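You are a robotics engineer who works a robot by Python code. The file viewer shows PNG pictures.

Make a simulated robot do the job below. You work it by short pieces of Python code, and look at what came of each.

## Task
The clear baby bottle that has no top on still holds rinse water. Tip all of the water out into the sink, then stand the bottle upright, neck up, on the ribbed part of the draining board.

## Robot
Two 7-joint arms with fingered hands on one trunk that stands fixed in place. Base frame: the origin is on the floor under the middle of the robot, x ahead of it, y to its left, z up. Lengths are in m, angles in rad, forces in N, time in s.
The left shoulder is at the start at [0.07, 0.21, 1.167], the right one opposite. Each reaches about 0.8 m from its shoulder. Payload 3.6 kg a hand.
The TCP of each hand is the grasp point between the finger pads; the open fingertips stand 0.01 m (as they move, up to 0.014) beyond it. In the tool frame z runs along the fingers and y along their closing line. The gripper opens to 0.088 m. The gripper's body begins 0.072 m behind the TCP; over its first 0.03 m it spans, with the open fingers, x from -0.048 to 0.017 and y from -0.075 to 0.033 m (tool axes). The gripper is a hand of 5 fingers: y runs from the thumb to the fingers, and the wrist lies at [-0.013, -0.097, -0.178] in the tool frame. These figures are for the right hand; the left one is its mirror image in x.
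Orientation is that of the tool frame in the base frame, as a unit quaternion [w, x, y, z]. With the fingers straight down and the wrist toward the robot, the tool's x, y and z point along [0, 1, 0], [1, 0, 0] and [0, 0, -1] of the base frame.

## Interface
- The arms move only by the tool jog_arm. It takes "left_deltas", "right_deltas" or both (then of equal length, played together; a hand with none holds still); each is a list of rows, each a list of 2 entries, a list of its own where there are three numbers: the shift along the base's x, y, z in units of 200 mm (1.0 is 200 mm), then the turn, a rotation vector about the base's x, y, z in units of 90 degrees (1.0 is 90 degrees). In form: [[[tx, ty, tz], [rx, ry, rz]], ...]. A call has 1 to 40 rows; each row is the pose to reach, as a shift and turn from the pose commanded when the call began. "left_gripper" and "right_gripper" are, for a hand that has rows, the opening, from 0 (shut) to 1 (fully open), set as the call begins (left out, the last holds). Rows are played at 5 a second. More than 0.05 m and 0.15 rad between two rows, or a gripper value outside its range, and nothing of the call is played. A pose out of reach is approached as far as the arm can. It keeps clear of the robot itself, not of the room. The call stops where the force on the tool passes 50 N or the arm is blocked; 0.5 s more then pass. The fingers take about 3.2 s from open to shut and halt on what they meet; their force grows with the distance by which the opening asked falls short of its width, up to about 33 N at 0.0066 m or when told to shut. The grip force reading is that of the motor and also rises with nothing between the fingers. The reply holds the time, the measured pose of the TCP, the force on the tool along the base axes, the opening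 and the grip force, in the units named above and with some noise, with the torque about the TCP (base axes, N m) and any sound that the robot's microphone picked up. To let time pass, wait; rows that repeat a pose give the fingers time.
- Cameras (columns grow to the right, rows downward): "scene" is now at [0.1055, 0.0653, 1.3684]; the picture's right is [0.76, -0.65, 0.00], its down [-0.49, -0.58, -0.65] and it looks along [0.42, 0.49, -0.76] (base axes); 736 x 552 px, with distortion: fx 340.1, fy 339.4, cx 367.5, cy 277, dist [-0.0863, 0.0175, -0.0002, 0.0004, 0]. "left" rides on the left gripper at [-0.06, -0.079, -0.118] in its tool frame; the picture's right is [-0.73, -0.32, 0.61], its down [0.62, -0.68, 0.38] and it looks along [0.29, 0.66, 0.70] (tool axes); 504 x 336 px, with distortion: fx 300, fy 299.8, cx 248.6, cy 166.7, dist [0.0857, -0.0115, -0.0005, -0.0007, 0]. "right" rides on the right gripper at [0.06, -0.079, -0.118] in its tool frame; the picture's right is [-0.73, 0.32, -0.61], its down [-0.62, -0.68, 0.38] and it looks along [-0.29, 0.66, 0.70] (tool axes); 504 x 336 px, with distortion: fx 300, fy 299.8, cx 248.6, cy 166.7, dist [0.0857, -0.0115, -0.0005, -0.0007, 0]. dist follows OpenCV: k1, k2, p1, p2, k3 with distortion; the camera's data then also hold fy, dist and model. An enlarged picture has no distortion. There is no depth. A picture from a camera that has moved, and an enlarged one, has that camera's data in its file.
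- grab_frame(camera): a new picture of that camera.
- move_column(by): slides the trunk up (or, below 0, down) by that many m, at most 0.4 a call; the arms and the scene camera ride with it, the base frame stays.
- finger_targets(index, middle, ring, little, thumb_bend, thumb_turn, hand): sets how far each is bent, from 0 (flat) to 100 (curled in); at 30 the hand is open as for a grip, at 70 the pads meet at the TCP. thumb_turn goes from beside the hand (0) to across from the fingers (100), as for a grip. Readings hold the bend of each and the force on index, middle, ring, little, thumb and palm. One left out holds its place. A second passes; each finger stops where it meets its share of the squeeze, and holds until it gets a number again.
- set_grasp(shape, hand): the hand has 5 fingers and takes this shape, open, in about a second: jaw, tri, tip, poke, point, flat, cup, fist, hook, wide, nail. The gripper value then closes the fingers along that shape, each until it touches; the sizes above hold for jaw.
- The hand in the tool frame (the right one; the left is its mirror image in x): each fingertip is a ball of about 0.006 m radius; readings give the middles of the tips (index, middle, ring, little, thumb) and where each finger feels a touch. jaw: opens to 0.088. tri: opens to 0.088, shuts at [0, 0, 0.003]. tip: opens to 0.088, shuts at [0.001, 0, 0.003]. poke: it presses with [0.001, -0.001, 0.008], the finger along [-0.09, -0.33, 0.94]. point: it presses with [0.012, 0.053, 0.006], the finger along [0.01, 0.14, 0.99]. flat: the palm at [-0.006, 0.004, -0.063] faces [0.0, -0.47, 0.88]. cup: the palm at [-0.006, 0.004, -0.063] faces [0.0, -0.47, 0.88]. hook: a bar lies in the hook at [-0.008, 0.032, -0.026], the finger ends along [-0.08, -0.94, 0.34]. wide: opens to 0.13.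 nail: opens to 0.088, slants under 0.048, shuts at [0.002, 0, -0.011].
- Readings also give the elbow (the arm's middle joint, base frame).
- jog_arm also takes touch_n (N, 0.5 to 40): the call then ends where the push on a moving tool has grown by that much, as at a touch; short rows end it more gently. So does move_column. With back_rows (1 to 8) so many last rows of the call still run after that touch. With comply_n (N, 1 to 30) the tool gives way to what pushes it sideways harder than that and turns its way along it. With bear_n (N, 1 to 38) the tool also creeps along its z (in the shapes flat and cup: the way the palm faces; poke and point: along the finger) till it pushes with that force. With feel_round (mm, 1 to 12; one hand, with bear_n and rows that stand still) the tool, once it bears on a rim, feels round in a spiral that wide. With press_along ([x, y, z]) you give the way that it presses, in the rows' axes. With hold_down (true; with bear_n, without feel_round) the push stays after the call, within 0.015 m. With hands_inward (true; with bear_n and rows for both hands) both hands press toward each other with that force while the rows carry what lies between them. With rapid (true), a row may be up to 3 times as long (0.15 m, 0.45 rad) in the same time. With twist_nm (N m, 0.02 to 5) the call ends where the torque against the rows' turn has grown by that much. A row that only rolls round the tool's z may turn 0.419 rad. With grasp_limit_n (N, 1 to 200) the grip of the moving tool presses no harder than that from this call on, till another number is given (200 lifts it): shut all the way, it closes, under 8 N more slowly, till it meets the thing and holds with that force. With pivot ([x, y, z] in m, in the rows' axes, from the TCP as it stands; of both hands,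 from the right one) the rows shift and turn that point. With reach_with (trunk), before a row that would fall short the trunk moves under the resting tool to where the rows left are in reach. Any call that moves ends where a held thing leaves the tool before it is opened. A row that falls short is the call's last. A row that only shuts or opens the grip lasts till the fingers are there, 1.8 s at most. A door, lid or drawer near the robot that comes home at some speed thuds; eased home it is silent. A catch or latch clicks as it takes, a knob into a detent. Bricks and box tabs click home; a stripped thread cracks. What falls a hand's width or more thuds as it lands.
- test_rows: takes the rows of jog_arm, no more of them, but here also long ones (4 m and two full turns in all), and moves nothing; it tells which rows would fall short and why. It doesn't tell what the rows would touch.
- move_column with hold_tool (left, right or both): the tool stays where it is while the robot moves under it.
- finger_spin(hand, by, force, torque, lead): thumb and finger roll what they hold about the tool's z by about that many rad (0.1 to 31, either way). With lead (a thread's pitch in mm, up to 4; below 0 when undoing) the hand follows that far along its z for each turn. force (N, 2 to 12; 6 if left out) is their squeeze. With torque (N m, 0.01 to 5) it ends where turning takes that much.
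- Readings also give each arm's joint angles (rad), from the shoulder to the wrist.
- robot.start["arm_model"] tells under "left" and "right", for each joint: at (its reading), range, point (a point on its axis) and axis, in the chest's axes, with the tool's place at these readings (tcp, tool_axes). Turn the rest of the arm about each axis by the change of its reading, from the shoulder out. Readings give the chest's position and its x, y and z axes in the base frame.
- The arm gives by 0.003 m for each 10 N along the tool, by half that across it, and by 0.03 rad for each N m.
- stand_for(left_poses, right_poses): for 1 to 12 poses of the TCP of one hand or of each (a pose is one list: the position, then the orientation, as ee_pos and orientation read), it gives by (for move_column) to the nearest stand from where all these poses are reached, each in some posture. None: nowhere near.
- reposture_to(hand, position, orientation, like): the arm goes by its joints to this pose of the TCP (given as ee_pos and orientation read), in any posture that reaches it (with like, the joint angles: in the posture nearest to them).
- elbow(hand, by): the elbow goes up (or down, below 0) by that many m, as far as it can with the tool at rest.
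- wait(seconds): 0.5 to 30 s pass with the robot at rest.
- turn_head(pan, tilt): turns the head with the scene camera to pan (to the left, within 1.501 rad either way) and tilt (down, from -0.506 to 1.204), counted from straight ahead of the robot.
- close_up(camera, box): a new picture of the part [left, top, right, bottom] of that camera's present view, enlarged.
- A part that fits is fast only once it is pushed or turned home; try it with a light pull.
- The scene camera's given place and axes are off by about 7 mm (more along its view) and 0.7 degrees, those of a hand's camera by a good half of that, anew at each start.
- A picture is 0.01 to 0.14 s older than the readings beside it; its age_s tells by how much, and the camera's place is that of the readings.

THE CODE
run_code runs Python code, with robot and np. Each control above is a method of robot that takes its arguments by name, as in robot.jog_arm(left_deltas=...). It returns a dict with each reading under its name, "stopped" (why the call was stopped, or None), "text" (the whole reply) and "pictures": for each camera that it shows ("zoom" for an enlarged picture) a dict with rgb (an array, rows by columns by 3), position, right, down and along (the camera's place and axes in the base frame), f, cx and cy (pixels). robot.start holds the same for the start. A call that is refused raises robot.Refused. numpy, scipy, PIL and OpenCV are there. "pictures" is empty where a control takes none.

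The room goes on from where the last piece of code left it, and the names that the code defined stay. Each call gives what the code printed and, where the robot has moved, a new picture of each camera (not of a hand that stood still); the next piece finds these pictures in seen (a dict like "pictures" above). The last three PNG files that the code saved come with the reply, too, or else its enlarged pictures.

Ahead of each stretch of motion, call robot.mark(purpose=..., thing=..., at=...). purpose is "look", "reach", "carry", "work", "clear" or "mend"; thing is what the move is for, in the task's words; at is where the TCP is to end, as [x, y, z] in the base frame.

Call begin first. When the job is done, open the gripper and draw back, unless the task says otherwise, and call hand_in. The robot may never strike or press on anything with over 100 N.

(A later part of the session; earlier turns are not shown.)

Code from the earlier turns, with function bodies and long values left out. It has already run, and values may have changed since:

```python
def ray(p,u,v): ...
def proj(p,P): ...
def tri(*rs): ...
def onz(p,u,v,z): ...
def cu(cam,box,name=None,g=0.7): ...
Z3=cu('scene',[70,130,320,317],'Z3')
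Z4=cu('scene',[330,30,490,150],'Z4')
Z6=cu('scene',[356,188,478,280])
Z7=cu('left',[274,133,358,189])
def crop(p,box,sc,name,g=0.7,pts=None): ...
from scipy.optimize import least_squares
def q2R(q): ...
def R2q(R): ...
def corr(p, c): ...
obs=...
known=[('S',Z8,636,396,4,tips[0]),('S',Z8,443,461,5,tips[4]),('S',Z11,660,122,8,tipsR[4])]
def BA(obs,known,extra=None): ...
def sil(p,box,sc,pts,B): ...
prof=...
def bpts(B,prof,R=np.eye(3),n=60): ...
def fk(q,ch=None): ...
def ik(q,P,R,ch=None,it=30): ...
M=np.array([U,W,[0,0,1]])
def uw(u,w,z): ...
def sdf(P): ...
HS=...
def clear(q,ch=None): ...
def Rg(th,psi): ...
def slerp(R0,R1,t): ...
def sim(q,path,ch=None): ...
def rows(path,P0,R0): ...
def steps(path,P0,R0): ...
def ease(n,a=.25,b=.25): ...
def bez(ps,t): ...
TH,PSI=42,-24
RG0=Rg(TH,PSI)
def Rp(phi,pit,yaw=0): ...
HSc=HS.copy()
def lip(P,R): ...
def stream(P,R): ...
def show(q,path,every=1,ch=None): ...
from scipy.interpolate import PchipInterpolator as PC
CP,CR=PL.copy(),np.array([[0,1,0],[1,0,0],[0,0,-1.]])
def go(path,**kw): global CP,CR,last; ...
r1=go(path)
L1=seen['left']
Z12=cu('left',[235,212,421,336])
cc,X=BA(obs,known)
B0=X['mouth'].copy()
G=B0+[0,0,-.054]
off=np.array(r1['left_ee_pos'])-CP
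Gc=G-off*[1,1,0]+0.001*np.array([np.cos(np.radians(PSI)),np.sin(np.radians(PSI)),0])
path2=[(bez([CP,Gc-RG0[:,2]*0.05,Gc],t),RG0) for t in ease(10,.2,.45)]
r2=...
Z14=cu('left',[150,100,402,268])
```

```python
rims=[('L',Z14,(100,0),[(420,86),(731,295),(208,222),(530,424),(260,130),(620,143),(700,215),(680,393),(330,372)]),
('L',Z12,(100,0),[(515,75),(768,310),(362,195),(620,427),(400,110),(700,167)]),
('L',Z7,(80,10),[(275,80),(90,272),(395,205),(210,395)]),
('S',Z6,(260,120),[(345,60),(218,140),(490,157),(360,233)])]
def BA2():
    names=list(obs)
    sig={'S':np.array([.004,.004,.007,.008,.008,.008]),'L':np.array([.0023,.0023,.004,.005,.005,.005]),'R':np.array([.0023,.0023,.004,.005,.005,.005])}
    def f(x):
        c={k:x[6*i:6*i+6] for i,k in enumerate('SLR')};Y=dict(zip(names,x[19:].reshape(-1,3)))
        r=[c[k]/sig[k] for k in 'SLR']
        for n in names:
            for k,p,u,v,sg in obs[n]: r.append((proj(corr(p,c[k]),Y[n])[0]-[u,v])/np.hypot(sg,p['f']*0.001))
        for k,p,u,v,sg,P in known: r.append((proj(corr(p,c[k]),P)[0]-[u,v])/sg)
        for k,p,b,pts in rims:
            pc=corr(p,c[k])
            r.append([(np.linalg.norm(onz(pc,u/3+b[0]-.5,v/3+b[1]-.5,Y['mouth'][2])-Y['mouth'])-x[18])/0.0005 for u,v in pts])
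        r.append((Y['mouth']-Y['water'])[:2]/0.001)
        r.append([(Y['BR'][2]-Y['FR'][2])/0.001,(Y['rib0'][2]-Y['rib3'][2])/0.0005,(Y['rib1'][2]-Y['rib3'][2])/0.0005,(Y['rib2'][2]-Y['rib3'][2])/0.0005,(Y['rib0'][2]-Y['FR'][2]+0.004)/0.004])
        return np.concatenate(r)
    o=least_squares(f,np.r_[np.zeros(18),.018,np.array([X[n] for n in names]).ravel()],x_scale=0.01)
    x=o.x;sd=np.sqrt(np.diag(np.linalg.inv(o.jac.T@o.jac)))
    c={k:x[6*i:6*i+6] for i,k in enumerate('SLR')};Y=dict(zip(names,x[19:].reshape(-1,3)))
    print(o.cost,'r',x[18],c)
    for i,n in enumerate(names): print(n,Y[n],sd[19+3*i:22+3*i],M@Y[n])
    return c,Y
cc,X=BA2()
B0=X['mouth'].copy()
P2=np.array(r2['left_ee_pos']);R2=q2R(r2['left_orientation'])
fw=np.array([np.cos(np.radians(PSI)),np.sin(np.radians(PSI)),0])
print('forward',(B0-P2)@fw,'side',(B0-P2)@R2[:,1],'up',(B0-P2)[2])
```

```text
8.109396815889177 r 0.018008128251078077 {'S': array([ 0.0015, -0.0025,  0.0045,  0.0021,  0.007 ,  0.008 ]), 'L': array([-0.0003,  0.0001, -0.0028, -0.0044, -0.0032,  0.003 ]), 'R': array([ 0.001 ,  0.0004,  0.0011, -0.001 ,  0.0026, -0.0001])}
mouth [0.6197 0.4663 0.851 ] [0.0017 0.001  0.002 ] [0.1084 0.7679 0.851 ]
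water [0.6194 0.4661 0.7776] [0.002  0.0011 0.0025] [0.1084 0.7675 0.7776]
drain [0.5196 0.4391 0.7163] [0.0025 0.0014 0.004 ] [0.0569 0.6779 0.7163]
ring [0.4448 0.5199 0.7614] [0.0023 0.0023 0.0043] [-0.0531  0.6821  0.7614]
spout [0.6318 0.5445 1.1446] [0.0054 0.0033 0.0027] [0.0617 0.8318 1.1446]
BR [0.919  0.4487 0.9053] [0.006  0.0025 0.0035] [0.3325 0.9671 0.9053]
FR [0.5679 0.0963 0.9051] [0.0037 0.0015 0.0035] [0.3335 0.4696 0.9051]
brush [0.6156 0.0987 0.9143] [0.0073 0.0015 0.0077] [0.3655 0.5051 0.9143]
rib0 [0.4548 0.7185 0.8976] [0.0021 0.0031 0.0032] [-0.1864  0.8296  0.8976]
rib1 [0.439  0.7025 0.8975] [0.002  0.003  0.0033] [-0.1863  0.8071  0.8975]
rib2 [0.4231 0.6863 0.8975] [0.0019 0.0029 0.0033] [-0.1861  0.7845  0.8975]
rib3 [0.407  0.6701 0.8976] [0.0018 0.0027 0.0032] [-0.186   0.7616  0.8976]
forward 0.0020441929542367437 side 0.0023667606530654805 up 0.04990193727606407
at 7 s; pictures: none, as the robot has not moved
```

```python
d=fw*0.003+R2[:,1]*0.0025+[0,0,-.002]
r3=go([(CP+d*t,RG0) for t in (.5,1,1,1,1,1,1,1)],left_gripper=0.0,grasp_limit_n=16)
```

```text
steps (np.float64(0.0021922021408612934), 0.0)
stopped: None
t: 9.5
left_ee_pos: [0.6198, 0.4662, 0.7977]
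left_orientation: [0.4, 0.189, 0.893, -0.084]
left_contact_force: [-0.3, -0.1, 0.4]
left_mean force: [-0.17, 0.02, 0.13]
left_moment: [0.04, 0.01, 0.01]
left_width: 0.0461
left_grasp_force: 16.0
left_shape: jaw
left_bend: [48.0, 48.0, 51.0, 53.0, 50.0, 100.0]
left_finger forces: [8.7, 5.0, 2.0, 0.0, 15.6, 0.0]
left_fingertips: [[-0.005, 0.0301, 0.0027], [0.009, 0.0305, 0.0031], [0.0235, 0.0266, 0.0002], [0.0347, 0.0258, -0.0094], [-0.0002, -0.0284, 0.0032]]
left_touch: [[-0.0045, 0.0274, 0.0028], [0.0086, 0.0273, 0.003], [0.0233, 0.023, 0.0018], -, [-0.001, -0.0259, 0.0029]]
left_joint angles: [0.778, 1.07, -1.272, 1.3, 0.026, -0.531, 2.672]
left_elbow: [0.1984, 0.4644, 1.0508]
left joints allow a turn about the tool's z of: [0.349, -1.745]
trunk travel left (down, up): [-0.703, 0.237]
chest position: [0.0024, 0.0017, 1.1669]
chest axes: [[1.0, 0.0, -0.0023], [0.0, 1.0, -0.0016], [0.0023, 0.0016, 1.0]]
head pan, tilt: [0.864, 0.862]
off [-0.0008 -0.002   0.0001] [-0.0007 -0.0044  0.0023]
at 10 s; pictures: scene, left
```

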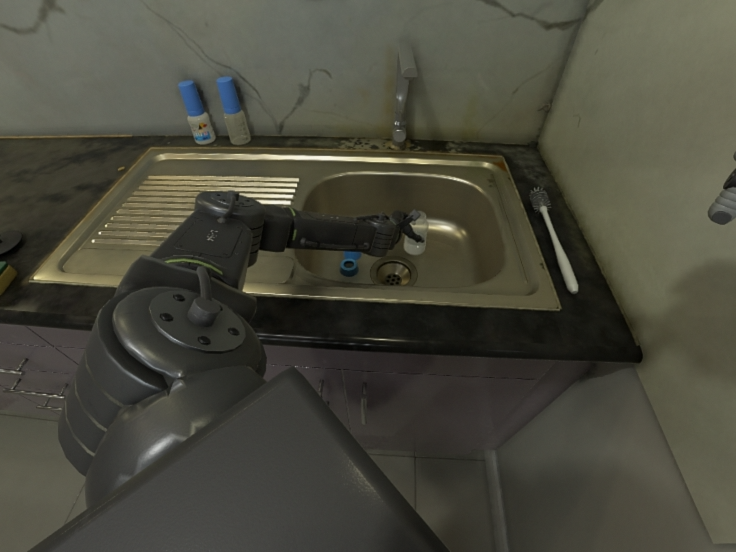

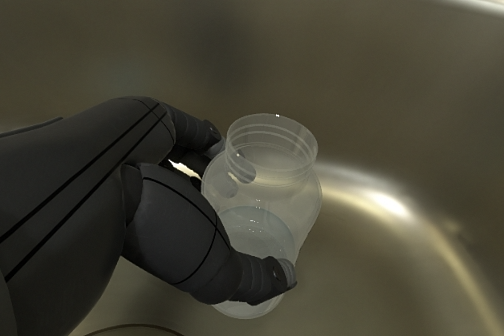

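```python
L3=seen['left'];Z16=cu('left',[90,100,444,336],'Z16',0.7)
q3=np.array(r3['left_joint angles']);P3=np.array(r3['left_ee_pos']);GP=CP.copy()
mt=RG0.T@(B0-P3)
g=M@CP
key=np.array([[0,0,0,0,g[0],g[1],g[2]+.035],[.25,45,8,-4,.118,.762,.858],[.5,90,18,-9,.128,.752,.885],[.75,135,30,-13,.140,.748,.925],[1,178,43,-16,.146,.746,.975]])
f=PC(key[:,0],key[:,1:])
pose=lambda t:(uw(*f(t)[3:]),Rp(*f(t)[:3]))
pp=[pose(t) for t in np.linspace(0,1,25)]
qp=show(q3,pp,2)
print(M@fk(qp)[2][5],M@fk(qp)[2][3],sdf(fk(qp)[0]+HS[:,:3]@fk(qp)[1].T)-HS[:,3])
print(robot.test_rows(left_deltas=rows(pp,CP,CR))['text'])
print(np.array([r[1] for r in rows(pp,CP,CR)])[-6:])
```

```text
1 tcp [0.109 0.769 0.837] lip [0.128 0.754 0.888] tilt   6 st 0.011/4 [ 0.88  1.14 -1.33  1.4   0.12 -0.57  2.48] 0.000 [0.031 0.068 0.059 0.108] b 0.029
3 tcp [0.113 0.766 0.845] lip [0.139 0.743 0.889] tilt  20 st 0.015/4 [ 0.94  1.15 -1.39  1.43  0.05 -0.57  2.29] 0.000 [0.033 0.068 0.066 0.116] b 0.039
5 tcp [0.116 0.763 0.854] lip [0.146 0.731 0.888] tilt  33 st 0.024/4 [ 0.99  1.16 -1.45  1.46 -0.03 -0.58  2.11] 0.000 [0.037 0.067 0.07  0.123] b 0.049
7 tcp [0.12  0.76  0.862] lip [0.151 0.72  0.886] tilt  47 st 0.034/4 [ 1.03  1.17 -1.5   1.49 -0.12 -0.59  1.93] 0.000 [0.044 0.063 0.07  0.128] b 0.049
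9 tcp [0.123 0.757 0.871] lip [0.153 0.71  0.881] tilt  61 st 0.043/4 [ 1.07  1.18 -1.55  1.53 -0.23 -0.61  1.76] 0.000 [0.055 0.057 0.066 0.132] b 0.050
11 tcp [0.126 0.753 0.88 ] lip [0.153 0.704 0.876] tilt  75 st 0.046/5 [ 1.09  1.18 -1.59  1.57 -0.34 -0.64  1.6 ] 0.000 [0.067 0.049 0.061 0.135] b 0.052
13 tcp [0.13  0.751 0.891] lip [0.151 0.702 0.873] tilt  90 st 0.047/5 [ 1.12  1.18 -1.64  1.6  -0.45 -0.68  1.43] 0.000 [0.081 0.041 0.055 0.137] b 0.055
15 tcp [0.134 0.75  0.903] lip [0.15  0.705 0.873] tilt 104 st 0.048/5 [ 1.14  1.17 -1.68  1.62 -0.56 -0.73  1.26] 0.000 [0.08  0.033 0.048 0.138] b 0.059
17 tcp [0.138 0.748 0.918] lip [0.148 0.711 0.877] tilt 118 st 0.050/5 [ 1.16  1.16 -1.72  1.63 -0.66 -0.79  1.08] 0.000 [0.075 0.025 0.042 0.138] b 0.065
19 tcp [0.141 0.748 0.933] lip [0.145 0.72  0.884] tilt 132 st 0.052/5 [ 1.18  1.15 -1.77  1.63 -0.76 -0.84  0.91] 0.000 [0.072 0.018 0.036 0.138] b 0.077
21 tcp [0.144 0.747 0.949] lip [0.143 0.73  0.895] tilt 144 st 0.053/0 [ 1.2   1.13 -1.8   1.61 -0.85 -0.9   0.73] 0.000 [0.072 0.014 0.031 0.138] b 0.092
23 tcp [0.145 0.746 0.966] lip [0.143 0.74  0.91 ] tilt 155 st 0.048/7 [ 1.21  1.11 -1.84  1.59 -0.94 -0.96  0.56] 0.000 [0.075 0.012 0.029 0.137] b 0.102
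24 tcp [0.146 0.746 0.975] lip [0.144 0.743 0.919] tilt 158 st 0.044/7 [ 1.22  1.1  -1.85  1.57 -0.98 -0.99  0.47] 0.000 [0.077 0.013 0.029 0.137] b 0.105
[0.046  0.5739 0.9357] [-0.1792  0.4901  1.1029] [0.0834 0.0887 0.0944 0.0981 0.1405 0.159  0.1498 0.0771 0.0948 0.0936 0.1043 0.1182 0.0823 0.013  0.1142]
every row is in reach
left fingertips at the last pose, as now bent (base frame): [[0.655, 0.407, 0.965], [0.654, 0.4, 0.977], [0.647, 0.394, 0.989], [0.638, 0.383, 0.996], [0.611, 0.443, 0.983]]
[[ 1.5413  0.2464 -0.5114]
 [ 1.6236  0.2771 -0.4956]
 [ 1.7038  0.3121 -0.4743]
 [ 1.7813  0.352  -0.4474]
 [ 1.8554  0.3972 -0.4149]
 [-1.9014 -0.4426  0.3721]]
at 10 s; pictures: scene, Z16.png
```

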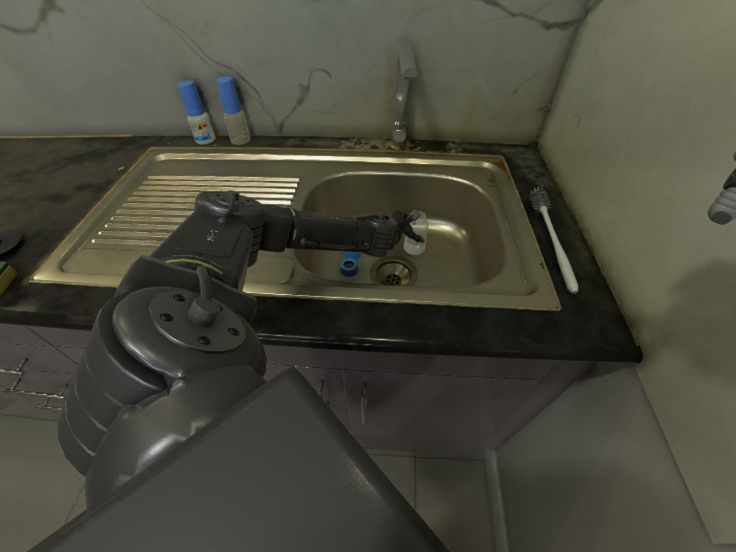

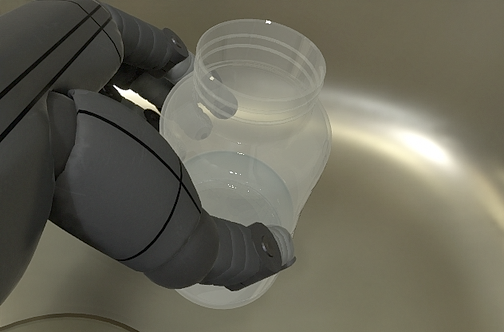

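```python
key=np.array([[-.1,0,0,0,g[0],g[1],g[2]],[0,1,0,0,g[0],g[1],g[2]+.033],[.25,45,8,-5,.118,.764,.858],[.5,90,18,-12,.126,.756,.882],[.75,135,30,-18,.138,.757,.922],[1,178,44,-22,.144,.758,.980]])
f=PC(key[:,0],key[:,1:])
sv=PC([0,2,6,14,18,38,40],[-.1,-.08,.02,.33,.43,.72,.75])(np.arange(1,41))
pa=[pose(t) for t in sv]
pb=[pose(.75+.25*t) for t in ease(14,.1,.3)]
qa=show(q3,pa,4);qb=show(qa,pb,3)
print(steps(pa+pb,CP,CR))
t=robot.test_rows(left_deltas=rows(pa[1::2]+pb,CP,CR))['text'];print(t)
cl=min(min(c[2]) for c in sim(q3,pa+pb));print(cl)
if t.startswith('every') and cl>0.02:
    robot.mark(purpose='work',thing='tip the rinse water out of the baby bottle into the sink',at=pb[-1][0].tolist())
    r4=go(pa)
```

```text
3 tcp [0.108 0.77  0.821] lip [0.124 0.763 0.874] tilt   0 st 0.015/4 [ 0.83  1.11 -1.3   1.35  0.12 -0.56  2.6 ] 0.000 [0.027 0.064 0.047 0.098] b 0.013
7 tcp [0.11  0.769 0.843] lip [0.131 0.753 0.893] tilt  10 st 0.011/4 [ 0.91  1.15 -1.35  1.41  0.13 -0.57  2.41] 0.000 [0.032 0.071 0.064 0.113] b 0.036
11 tcp [0.118 0.764 0.859] lip [0.149 0.726 0.887] tilt  42 st 0.031/4 [ 1.01  1.17 -1.48  1.47 -0.09 -0.55  2.  ] 0.000 [0.039 0.069 0.073 0.126] b 0.046
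15 tcp [0.122 0.759 0.87 ] lip [0.15  0.711 0.879] tilt  63 st 0.044/4 [ 1.06  1.19 -1.54  1.52 -0.27 -0.56  1.76] 0.000 [0.054 0.061 0.069 0.132] b 0.046
19 tcp [0.125 0.756 0.878] lip [0.149 0.706 0.873] tilt  77 st 0.046/5 [ 1.08  1.19 -1.58  1.54 -0.41 -0.57  1.62] 0.000 [0.066 0.054 0.063 0.134] b 0.048
23 tcp [0.127 0.756 0.886] lip [0.147 0.706 0.87 ] tilt  88 st 0.047/5 [ 1.09  1.19 -1.61  1.56 -0.52 -0.59  1.51] 0.000 [0.076 0.049 0.06  0.135] b 0.048
27 tcp [0.13  0.756 0.894] lip [0.145 0.708 0.869] tilt  97 st 0.048/5 [ 1.1   1.19 -1.63  1.56 -0.62 -0.61  1.42] 0.000 [0.084 0.045 0.056 0.136] b 0.050
31 tcp [0.133 0.756 0.902] lip [0.144 0.712 0.87 ] tilt 106 st 0.048/5 [ 1.11  1.19 -1.65  1.57 -0.7  -0.63  1.33] 0.000 [0.08  0.042 0.053 0.136] b 0.051
35 tcp [0.136 0.757 0.911] lip [0.143 0.717 0.872] tilt 115 st 0.049/5 [ 1.12  1.18 -1.67  1.57 -0.79 -0.65  1.23] 0.000 [0.077 0.039 0.05  0.136] b 0.054
39 tcp [0.138 0.757 0.922] lip [0.141 0.724 0.877] tilt 125 st 0.051/5 [ 1.13  1.18 -1.7   1.57 -0.88 -0.69  1.13] 0.000 [0.075 0.035 0.047 0.136] b 0.061
2 tcp [0.14  0.757 0.932] lip [0.14  0.731 0.883] tilt 133 st 0.052/5 [ 1.14  1.17 -1.72  1.56 -0.95 -0.73  1.03] 0.000 [0.075 0.033 0.045 0.136] b 0.069
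5 tcp [0.141 0.757 0.947] lip [0.139 0.74  0.893] tilt 144 st 0.053/0 [ 1.15  1.16 -1.74  1.55 -1.04 -0.78  0.91] 0.000 [0.076 0.032 0.043 0.135] b 0.083
8 tcp [0.143 0.758 0.963] lip [0.14  0.75  0.908] tilt 153 st 0.050/7 [ 1.15  1.15 -1.76  1.53 -1.11 -0.83  0.78] 0.000 [0.079 0.033 0.043 0.135] b 0.093
11 tcp [0.144 0.758 0.977] lip [0.142 0.756 0.921] tilt 159 st 0.045/7 [ 1.16  1.14 -1.77  1.51 -1.17 -0.87  0.67] 0.000 [0.082 0.035 0.045 0.134] b 0.096
13 tcp [0.144 0.758 0.98 ] lip [0.143 0.756 0.924] tilt 159 st 0.044/7 [ 1.16  1.13 -1.77  1.5  -1.18 -0.88  0.65] 0.000 [0.083 0.036 0.045 0.134] b 0.095
(np.float64(0.008521742756254502), 0.1826882497725553)
every row is in reach
left fingertips at the last pose, as now bent (base frame): [[0.66, 0.414, 0.971], [0.658, 0.407, 0.983], [0.651, 0.402, 0.995], [0.64, 0.393, 1.001], [0.621, 0.455, 0.988]]
0.02445498789004987
steps (np.float64(0.008521742756254502), 0.1826882497725553)
Traceback (most recent call last):
  File "code19", line 12, in <module>
    r4=go(pa)
  File "code12", line 5, in go
    last=robot.jog_arm(left_deltas=rows(path,CP,CR),**kw)
Refused: row 9 steps farther than a row can; nothing moved
at 10 s; pictures: scene
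```

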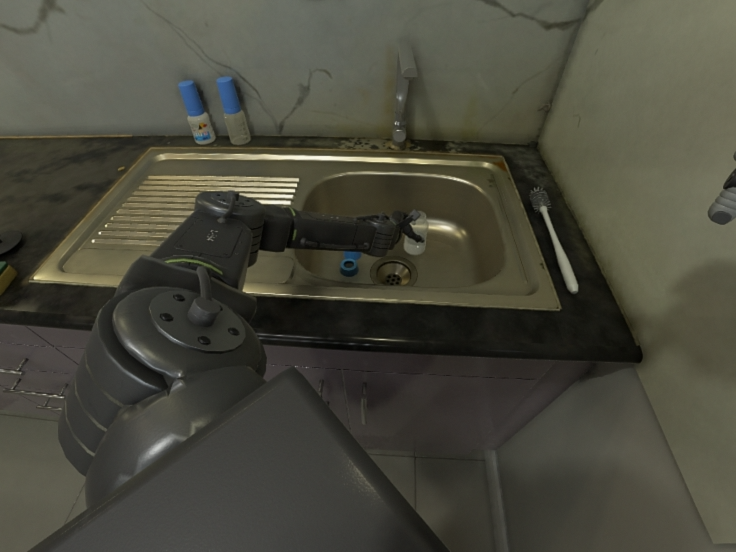

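```python
v=np.interp(np.arange(40),[0,2,5,14,19,37,39],[.010,.028,.036,.036,.015,.017,.012]);sv=-.1+np.cumsum(v)*.85/v.sum()
pa=[pose(t) for t in sv]
print(steps(pa,CP,CR))
robot.mark(purpose='work',thing='tip the rinse water out of the baby bottle into the sink',at=pb[-1][0].tolist())
r4=go(pa)
Z17=cu('left',[90,80,474,336],'Z17',0.7);Z18=cu('scene',[340,140,500,260],'Z18',0.6)
```

```text
(np.float64(0.009634549026621753), 0.14347743728656553)
steps (np.float64(0.009634549026621753), 0.14347743728656553)
stopped: None
t: 18.2
left_ee_pos: [0.6321, 0.4361, 0.9215]
left_orientation: [-0.15, 0.699, 0.338, 0.612]
left_contact_force: [-0.1, -1.4, -1.1]
left_moment: [0.01, 0.0, -0.01]
left_width: 0.0443
left_grasp_force: 15.8
left_shape: jaw
left_bend: [48.0, 48.0, 52.0, 54.0, 55.0, 100.0]
left_finger forces: [7.6, 5.2, 2.6, 0.0, 15.4, 0.1]
left_fingertips: [[-0.005, 0.0301, 0.0027], [0.009, 0.0305, 0.0031], [0.0227, 0.0259, 0.0003], [0.0362, 0.0256, -0.0096], [0.0003, -0.0304, 0.0014]]
left_touch: [[-0.0049, 0.0271, 0.0029], [0.0084, 0.0268, 0.0024], [0.0211, 0.0231, 0.0016], -, [-0.0002, -0.0261, 0.0024]]
left_joint angles: [1.127, 1.183, -1.688, 1.587, -0.862, -0.695, 1.108]
left_elbow: [0.1968, 0.4811, 1.1054]
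left joints allow a turn about the tool's z of: [2.793, -4.538]
trunk travel left (down, up): [-0.703, 0.237]
chest position: [0.0025, 0.0016, 1.1663]
chest axes: [[1.0, 0.0, -0.0024], [0.0, 1.0, -0.0015], [0.0024, 0.0015, 1.0]]
head pan, tilt: [0.864, 0.862]
off [-0.0008 -0.0016 -0.0005] [-0.0032  0.0015 -0.001 ]
at 19 s; pictures: scene, left, Z17.png, Z18.png
```

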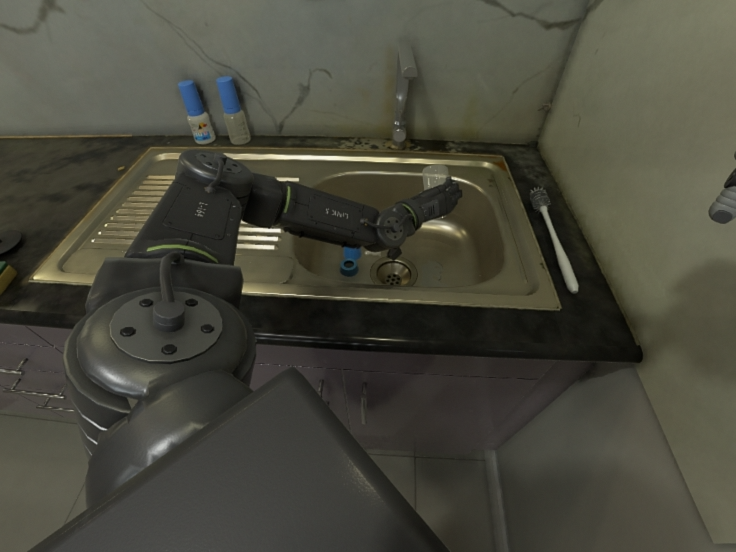

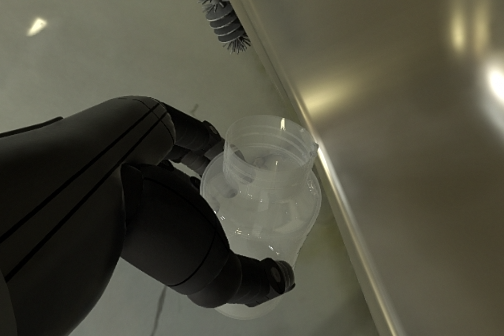

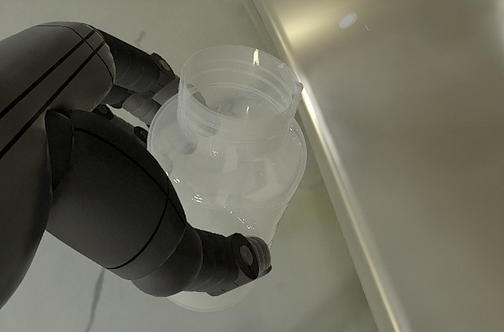

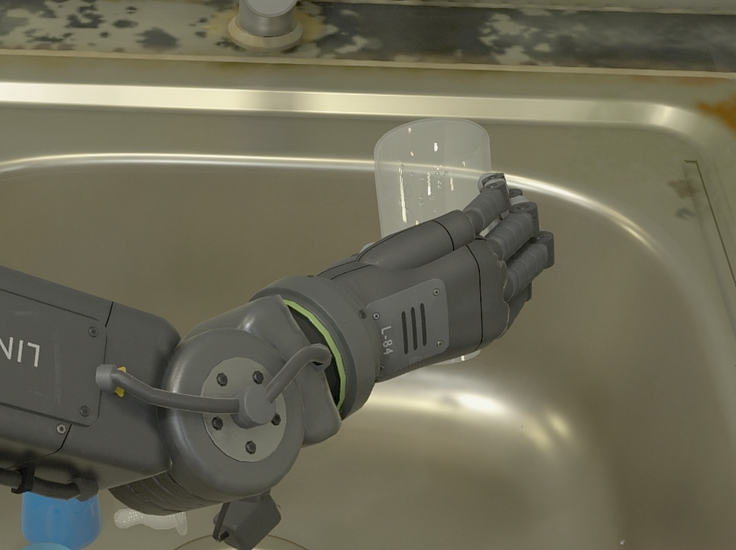

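```python
r5=go(pb+[pb[-1]]*8)
Z19=cu('left',[160,90,412,258],'Z19',0.8);Z20=cu('scene',[330,130,530,300],'Z20',0.6)
```

```text
steps (np.float64(0.005667278487544062), 0.07150491025614233)
stopped: None
t: 24.2
left_ee_pos: [0.6385, 0.4331, 0.9788]
left_orientation: [-0.359, 0.527, 0.102, 0.764]
left_contact_force: [0.8, -1.1, -0.5]
left_mean force: [0.09, 0.1, -0.18]
left_moment: [0.01, 0.0, -0.02]
left_width: 0.0443
left_grasp_force: 15.6
left_shape: jaw
left_bend: [48.0, 48.0, 52.0, 54.0, 55.0, 100.0]
left_finger forces: [7.9, 4.7, 2.2, 0.0, 14.6, 0.1]
left_fingertips: [[-0.005, 0.0301, 0.0027], [0.009, 0.0305, 0.0031], [0.0227, 0.0259, 0.0003], [0.0362, 0.0256, -0.0096], [0.0003, -0.0304, 0.0014]]
left_touch: [[-0.005, 0.0269, 0.003], [0.0085, 0.0267, 0.0026], [0.0205, 0.0227, 0.0022], -, [-0.0004, -0.0259, 0.0016]]
left_joint angles: [1.157, 1.145, -1.761, 1.518, -1.18, -0.881, 0.641]
left_elbow: [0.2083, 0.4766, 1.1033]
left joints allow a turn about the tool's z of: [1.571, -1.396]
trunk travel left (down, up): [-0.703, 0.237]
chest position: [0.0025, 0.0016, 1.1663]
chest axes: [[1.0, 0.0, -0.0024], [0.0, 1.0, -0.0015], [0.0024, 0.0015, 1.0]]
head pan, tilt: [0.864, 0.862]
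off [ 0.0007 -0.0011 -0.0012] [-0.004 -0.001 -0.001]
at 24 s; pictures: scene, left, Z19.png, Z20.png
```

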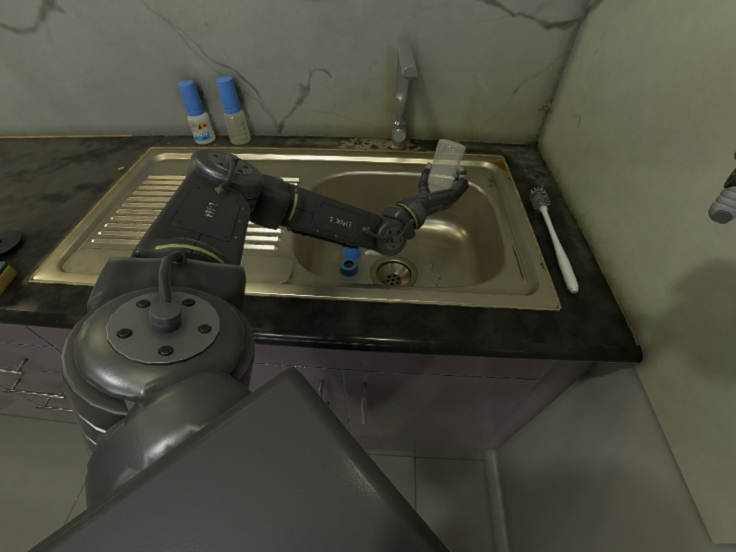

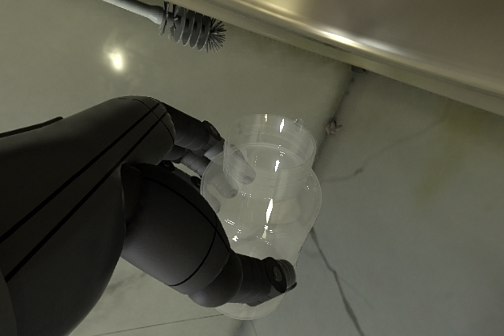

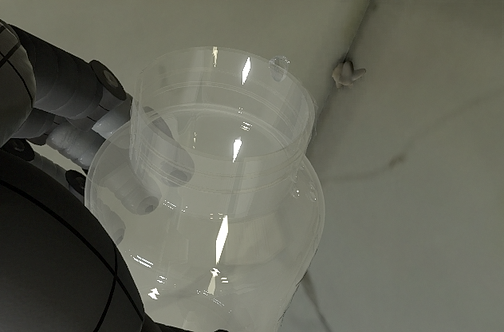

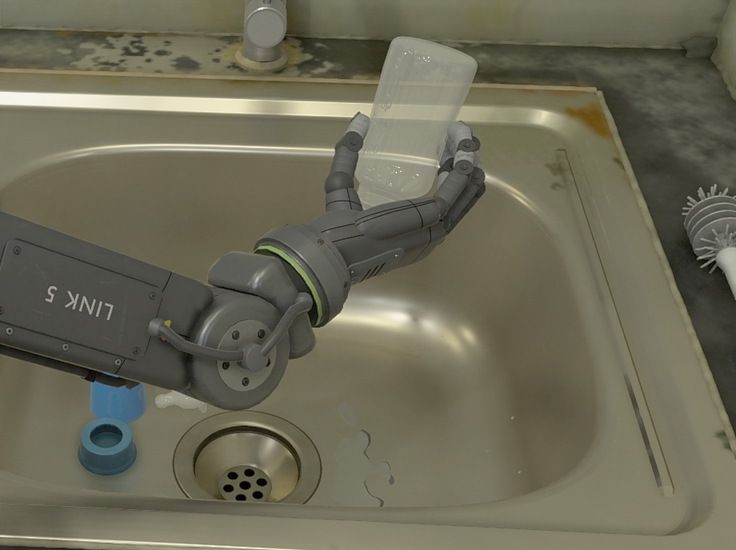

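```python
r6=robot.wait(seconds=2);print(r6['left_mean force'] if 'left_mean force' in r6 else r6['left_contact_force'])
Z21=cu('left',[170,50,440,230],'Z21',0.8)
Z22=cu('left',[205,100,331,184],'Z22',0.8)
Z3c=corr(Z3,cc['S']);zr=X['rib0'][2]
crop(Z3,(440,140,720,380),4,'c3',g=0.8)
for u,v in [(679,166),(674,181),(668.5,196),(663,212),(657,228),(651,246),(645,265),(638,284),(631,305),(623,327),(614,350),(250,150),(84,326)]:
    print(M@onz(Z3c,u,v,zr))
```

```text
[-0.08, 0.05, -0.27]
[-0.186   0.8297  0.8976]
[-0.1857  0.8064  0.8976]
[-0.1859  0.7839  0.8976]
[-0.1858  0.7608  0.8976]
[-0.1861  0.7385  0.8976]
[-0.1858  0.7145  0.8976]
[-0.1853  0.6901  0.8976]
[-0.1855  0.6668  0.8976]
[-0.1852  0.6421  0.8976]
[-0.1854  0.6174  0.8976]
[-0.1861  0.5926  0.8976]
[-0.5846  0.828   0.8976]
[-0.5893  0.5905  0.8976]
at 26 s; pictures: scene, Z21.png, Z22.png, c3.png
```

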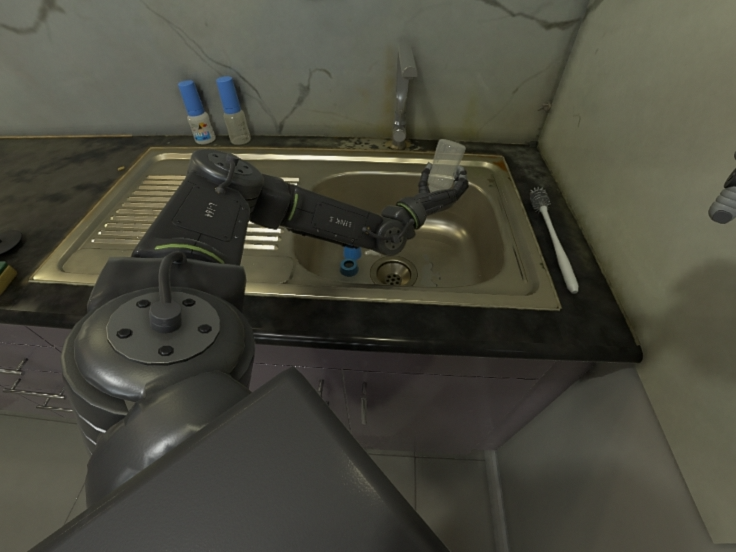

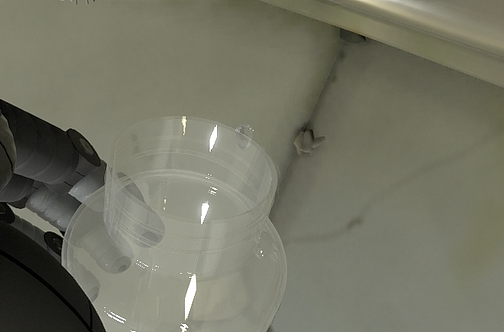

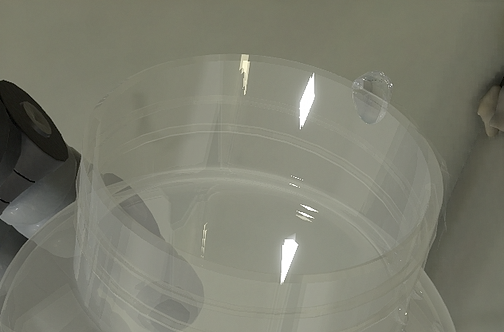

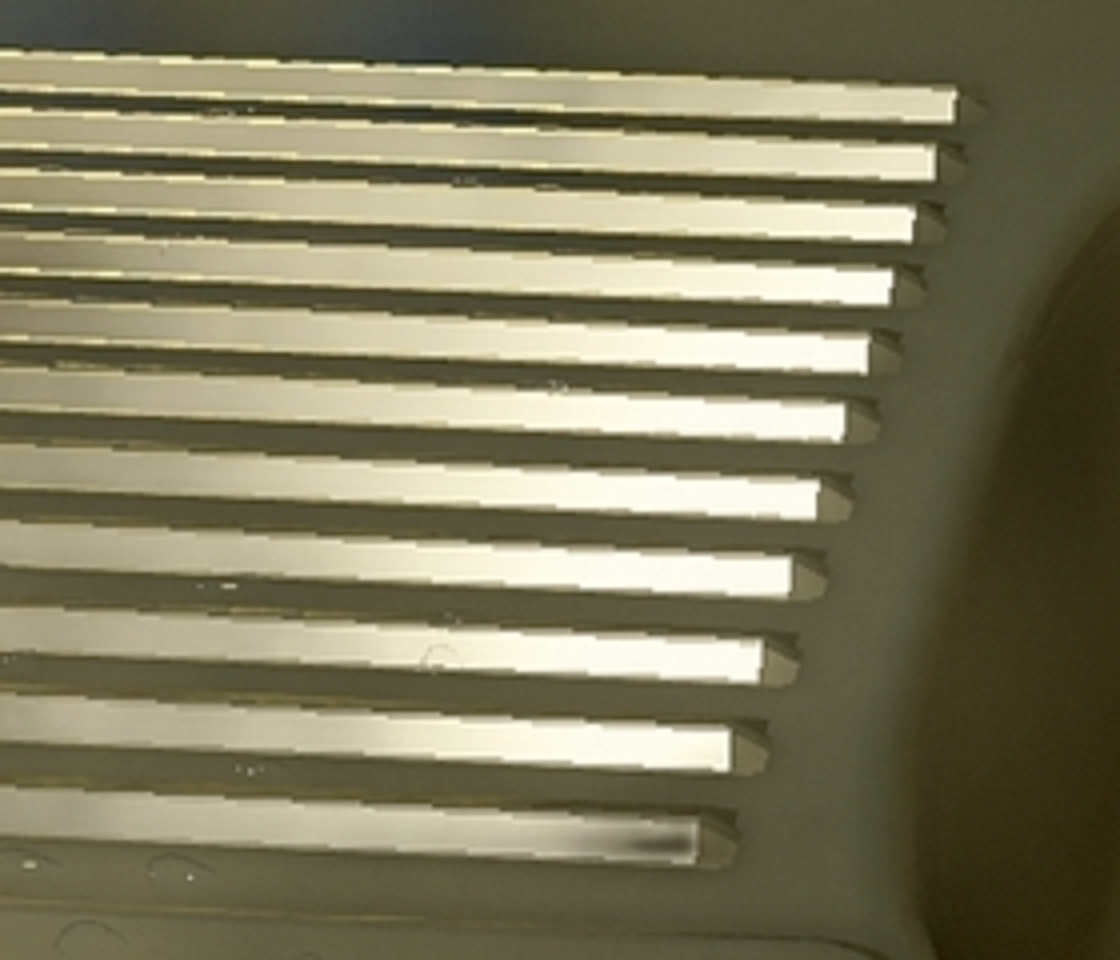

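```python
PSI2=4
c0=M@CP;c1=np.array([-.30,.706,.987])
n=38
tr=np.r_[ease(34,.15,.25),np.ones(4)];tp=ease(n,.45,.25)
pc=[]
for a,b in zip(tr,tp):
    p=bez([c0,c0+[-.08,-.03,.035],c1+[.08,0,.035],c1],b)
    pc.append((uw(*p),Rp(178*(1-a),44*(1-a)**1.2,-22*(1-a)+(PSI2-PSI)*b)))
q5=np.array(r6['left_joint angles']);qc=show(q5,pc,3)
st=steps(pc,CP,CR);t=robot.test_rows(left_deltas=rows(pc,CP,CR))['text'];print(st,t)
o=sim(q5,pc);cl=min(min(c[2]) for c in o);dq=np.abs(np.diff([a[0] for a in o],axis=0)).max(0);print(cl,dq)
if t.startswith('every') and cl>0.025 and st[1]<0.149 and dq.max()<0.3:
    robot.mark(purpose='carry',thing='the emptied baby bottle, to the ribbed part of the draining board',at=uw(-.30,.706,.957).tolist())
    r7=go(pc)
```

```text
2 tcp [0.141 0.757 0.981] lip [0.139 0.753 0.925] tilt 157 st 0.048/7 [ 1.16  1.16 -1.75  1.55 -1.12 -0.85  0.68] 0.000 [0.087 0.036 0.048 0.138] b 0.100
5 tcp [0.133 0.754 0.984] lip [0.131 0.738 0.931] tilt 144 st 0.054/5 [ 1.19  1.23 -1.7   1.66 -0.92 -0.77  0.78] 0.000 [0.101 0.045 0.061 0.149] b 0.107
8 tcp [0.116 0.75  0.989] lip [0.121 0.718 0.943] tilt 127 st 0.050/5 [ 1.22  1.31 -1.66  1.78 -0.66 -0.73  0.88] 0.000 [0.127 0.066 0.084 0.162] b 0.099
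11 tcp [0.087 0.743 0.995] lip [0.103 0.701 0.962] tilt 108 st 0.048/5 [ 1.25  1.41 -1.61  1.87 -0.39 -0.71  1.  ] 0.000 [0.1   0.075 0.109 0.176] b 0.095
14 tcp [0.044 0.736 1.002] lip [0.07  0.689 0.985] tilt  89 st 0.046/5 [ 1.27  1.54 -1.58  1.96 -0.15 -0.71  1.16] 0.000 [0.076 0.091 0.132 0.19 ] b 0.104
17 tcp [-0.015  0.728  1.007] lip [0.02  0.684 1.008] tilt  70 st 0.045/5 [ 1.29  1.71 -1.56  2.02  0.05 -0.69  1.37] 0.000 [0.099 0.121 0.148 0.205] b 0.117
20 tcp [-0.081  0.72   1.01 ] lip [-0.041  0.685  1.029] tilt  52 st 0.037/4 [ 1.32  1.88 -1.58  2.04  0.23 -0.64  1.58] 0.000 [0.092 0.14  0.162 0.217] b 0.069
23 tcp [-0.146  0.714  1.009] lip [-0.108  0.692  1.044] tilt  33 st 0.024/4 [ 1.36  2.02 -1.61  2.01  0.41 -0.59  1.77] 0.000 [0.076 0.135 0.169 0.227] b 0.045
26 tcp [-0.207  0.71   1.006] lip [-0.177  0.699  1.052] tilt  16 st 0.014/4 [ 1.41  2.13 -1.66  1.97  0.57 -0.56  1.94] 0.000 [0.08  0.126 0.169 0.232] b 0.037
29 tcp [-0.257  0.707  0.999] lip [-0.235  0.703  1.05 ] tilt   5 st 0.012/4 [ 1.46  2.19 -1.72  1.91  0.66 -0.55  2.06] 0.000 [0.072 0.115 0.163 0.233] b 0.029
32 tcp [-0.286  0.706  0.992] lip [-0.268  0.705  1.045] tilt   0 st 0.014/4 [ 1.5   2.22 -1.76  1.87  0.68 -0.54  2.12] 0.000 [0.06  0.105 0.156 0.23 ] b 0.023
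35 tcp [-0.298  0.706  0.988] lip [-0.298  0.706  1.041] tilt   0 st 0.024/4 [ 1.51  2.23 -1.77  1.85  0.67 -0.53  2.13] 0.000 [0.056 0.101 0.151 0.229] b 0.018
37 tcp [-0.3    0.706  0.987] lip [-0.3    0.706  1.04 ] tilt   0 st 0.024/4 [ 1.51  2.23 -1.78  1.84  0.67 -0.53  2.14] 0.000 [0.055 0.1   0.151 0.229] b 0.017
(np.float64(0.02221287720980144), 0.1349155266294243) every row is in reach
left fingertips at the last pose, as now bent (base frame): [[0.29, 0.74, 0.989], [0.281, 0.74, 0.979], [0.269, 0.734, 0.97], [0.253, 0.733, 0.967], [0.29, 0.679, 0.986]]
0.03555403721965565 [0.017  0.058  0.0179 0.0415 0.0914 0.0257 0.0719]
steps (np.float64(0.02221287720980144), 0.1349155266294243)
stopped: None
t: 34.1
left_ee_pos: [0.2866, 0.7078, 0.9876]
left_orientation: [0.407, -0.031, 0.913, 0.014]
left_contact_force: [0.1, 0.2, 0.4]
left_moment: [-0.02, 0.01, -0.01]
left_width: 0.0448
left_grasp_force: 15.7
left_shape: jaw
left_bend: [48.0, 48.0, 52.0, 54.0, 55.0, 100.0]
left_finger forces: [8.0, 4.5, 2.4, 0.0, 15.1, 0.0]
left_fingertips: [[-0.0045, 0.0297, 0.0046], [0.0092, 0.03, 0.0028], [0.0227, 0.0259, 0.0003], [0.0354, 0.0267, -0.0096], [-0.0011, -0.0302, 0.0024]]
left_touch: [[-0.0051, 0.0269, 0.0041], [0.0083, 0.0273, 0.0027], [0.0217, 0.0216, 0.0025], -, [-0.0011, -0.0257, 0.0015]]
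left_joint angles: [1.536, 2.246, -1.775, 1.859, 0.688, -0.55, 2.101]
left_elbow: [-0.1002, 0.4675, 1.1644]
left joints allow a turn about the tool's z of: [2.269, -2.094]
trunk travel left (down, up): [-0.703, 0.237]
chest position: [0.0017, 0.0021, 1.1664]
chest axes: [[1.0, 0.0, -0.0009], [0.0, 1.0, -0.0019], [0.0009, 0.0019, 1.0]]
head pan, tilt: [0.864, 0.862]
off [-0.0005 -0.0035  0.0006] [ 0.0004 -0.0009 -0.0018]
at 34 s; pictures: scene, left
```

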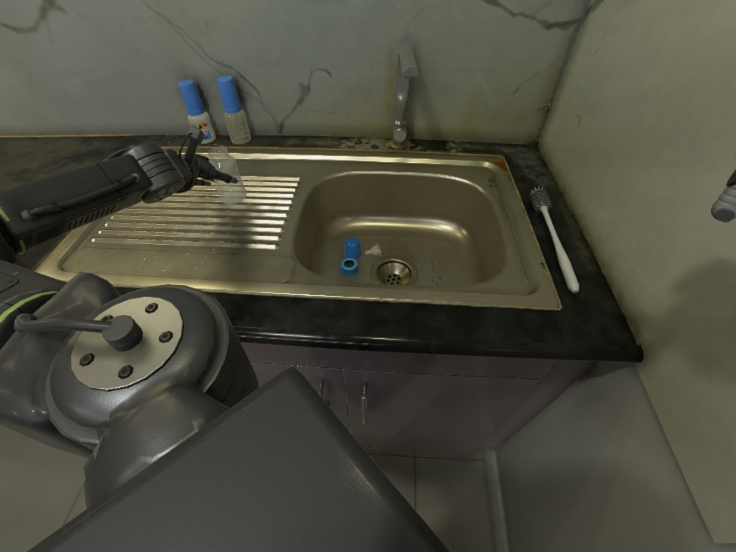

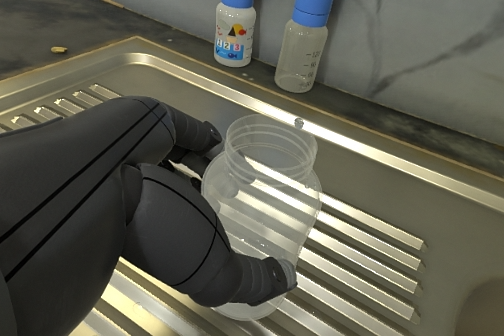

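```python
L7=seen['left']
Z23=cu('left',[330,226,495,336])
crop(Z23,(100,0,400,336),3,'c23',g=0.8)
Z24=cu('scene',[170,135,292,227],'Z24',0.7)
Z25=cu('left',[0,60,126,144])
crop(Z25,(0,40,504,336),2,'c25',g=0.7)
```

```text
at 34 s; pictures: c23.png, Z24.png, c25.png
```

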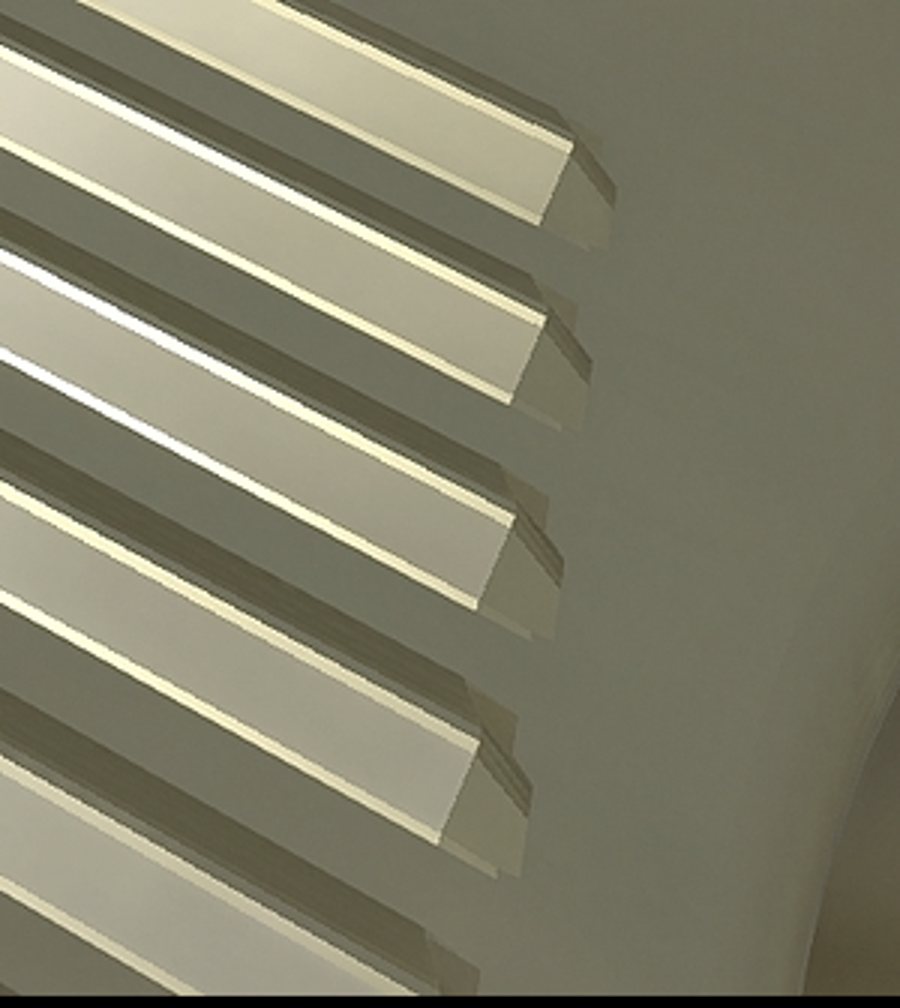

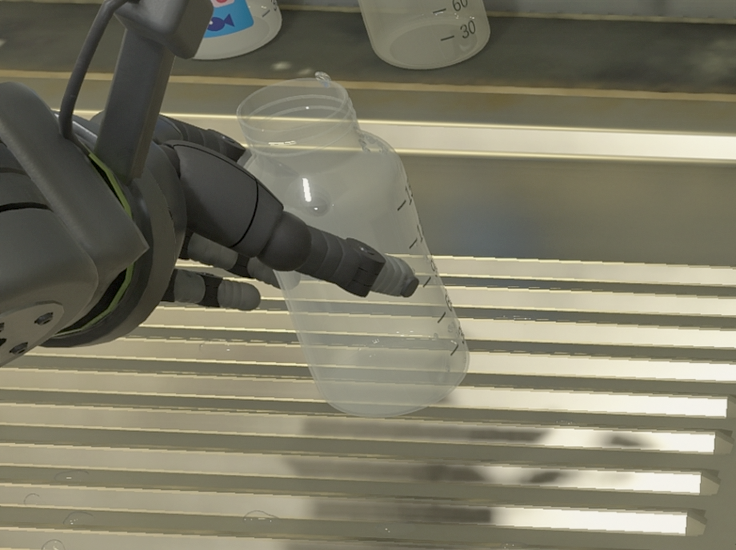

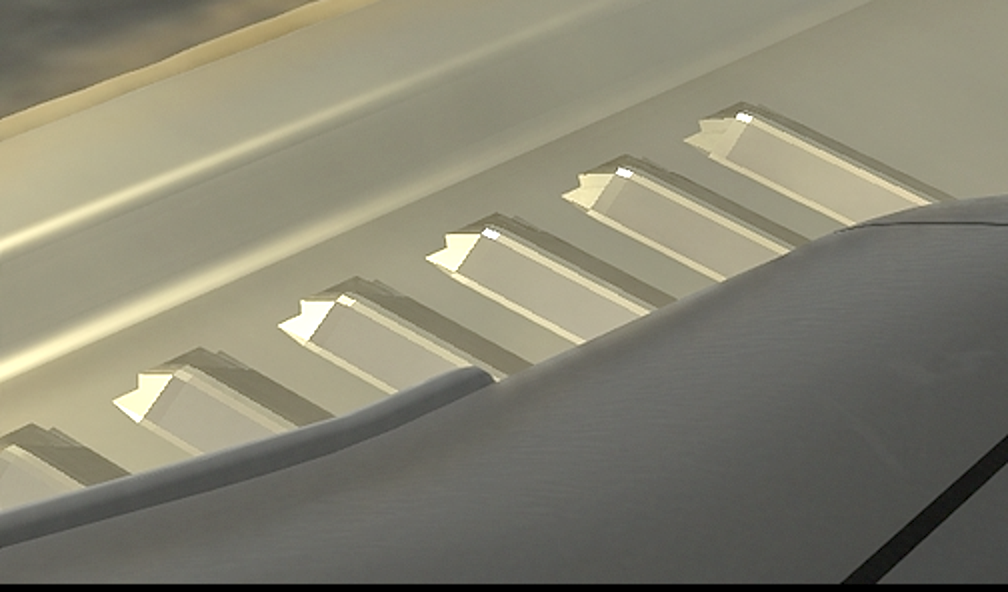

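```python
Z23c=corr(Z23,cc['L'])
for a,b in zip([(574,141),(547,313),(516,513),(480,737)],[(958,88),(938,145),(916,205),(894,270)]):
    P,e=tri(ray(Z23c,a[0]/3+99.5,a[1]/3-.5),ray(Z3c,b[0]/4+439.5,b[1]/4+139.5));print(M@P,e)
zt=P[2]
for b in [(958,88),(938,145),(916,205),(894,270),(870,335),(846,403),(819,478),(792,557),(762,638),(732,727),(700,817)]:
    print(M@onz(Z3c,b[0]/4+439.5,b[1]/4+139.5,zt))
for a in [(748,111),(628,166),(494,227),(349,293),(187,362)]: print('left end',M@onz(corr(Z25,cc['L']),a[0]/2-.5,a[1]/2+39.5,zt))
P7=np.array(r7['left_ee_pos']);R7=q2R(r7['left_orientation']);R3=q2R(r3['left_orientation'])
Bm=P7+R7@R3.T@(B0-P3);print('mouth',M@Bm,'tcp',M@P7)
prof[0,1]=.018
Z26=cu('left',[100,106,430,326])
crop(Z26,(130,0,370,336),3,'c26',pts=proj(corr(Z26,cc['L']),bpts(Bm,prof[[0,-2,-1]])))
crop(Z24,(220,60,500,430),3,'c24',pts=proj(corr(Z24,cc['S']),bpts(Bm,prof[[0,-2,-1]])))
```

```text
[-0.1879  0.8394  0.8967] [0.0006890658511766702, 0.0006890658511765971]
[-0.1878  0.8168  0.8967] [0.0006690841806408871, 0.0006690841806408743]
[-0.1877  0.7933  0.897 ] [0.0005921031108520112, 0.0005921031108519403]
[-0.1877  0.7705  0.8965] [0.0007878289518461547, 0.0007878289518460189]
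[-0.1879  0.8385  0.8965]
[-0.1879  0.816   0.8965]
[-0.188   0.7931  0.8965]
[-0.1878  0.7693  0.8965]
[-0.188   0.7464  0.8965]
[-0.188   0.7233  0.8965]
[-0.1881  0.6989  0.8965]
[-0.1879  0.6743  0.8965]
[-0.1881  0.6501  0.8965]
[-0.1879  0.6248  0.8965]
[-0.1879  0.6003  0.8965]
left end [-0.5904  0.8382  0.8965]
left end [-0.5902  0.8155  0.8965]
left end [-0.5901  0.7922  0.8965]
left end [-0.5899  0.7692  0.8965]
left end [-0.5908  0.7463  0.8965]
mouth [-0.2979  0.7032  1.0409] tcp [-0.2978  0.7031  0.9876]
at 34 s; pictures: c26.png, c24.png
```

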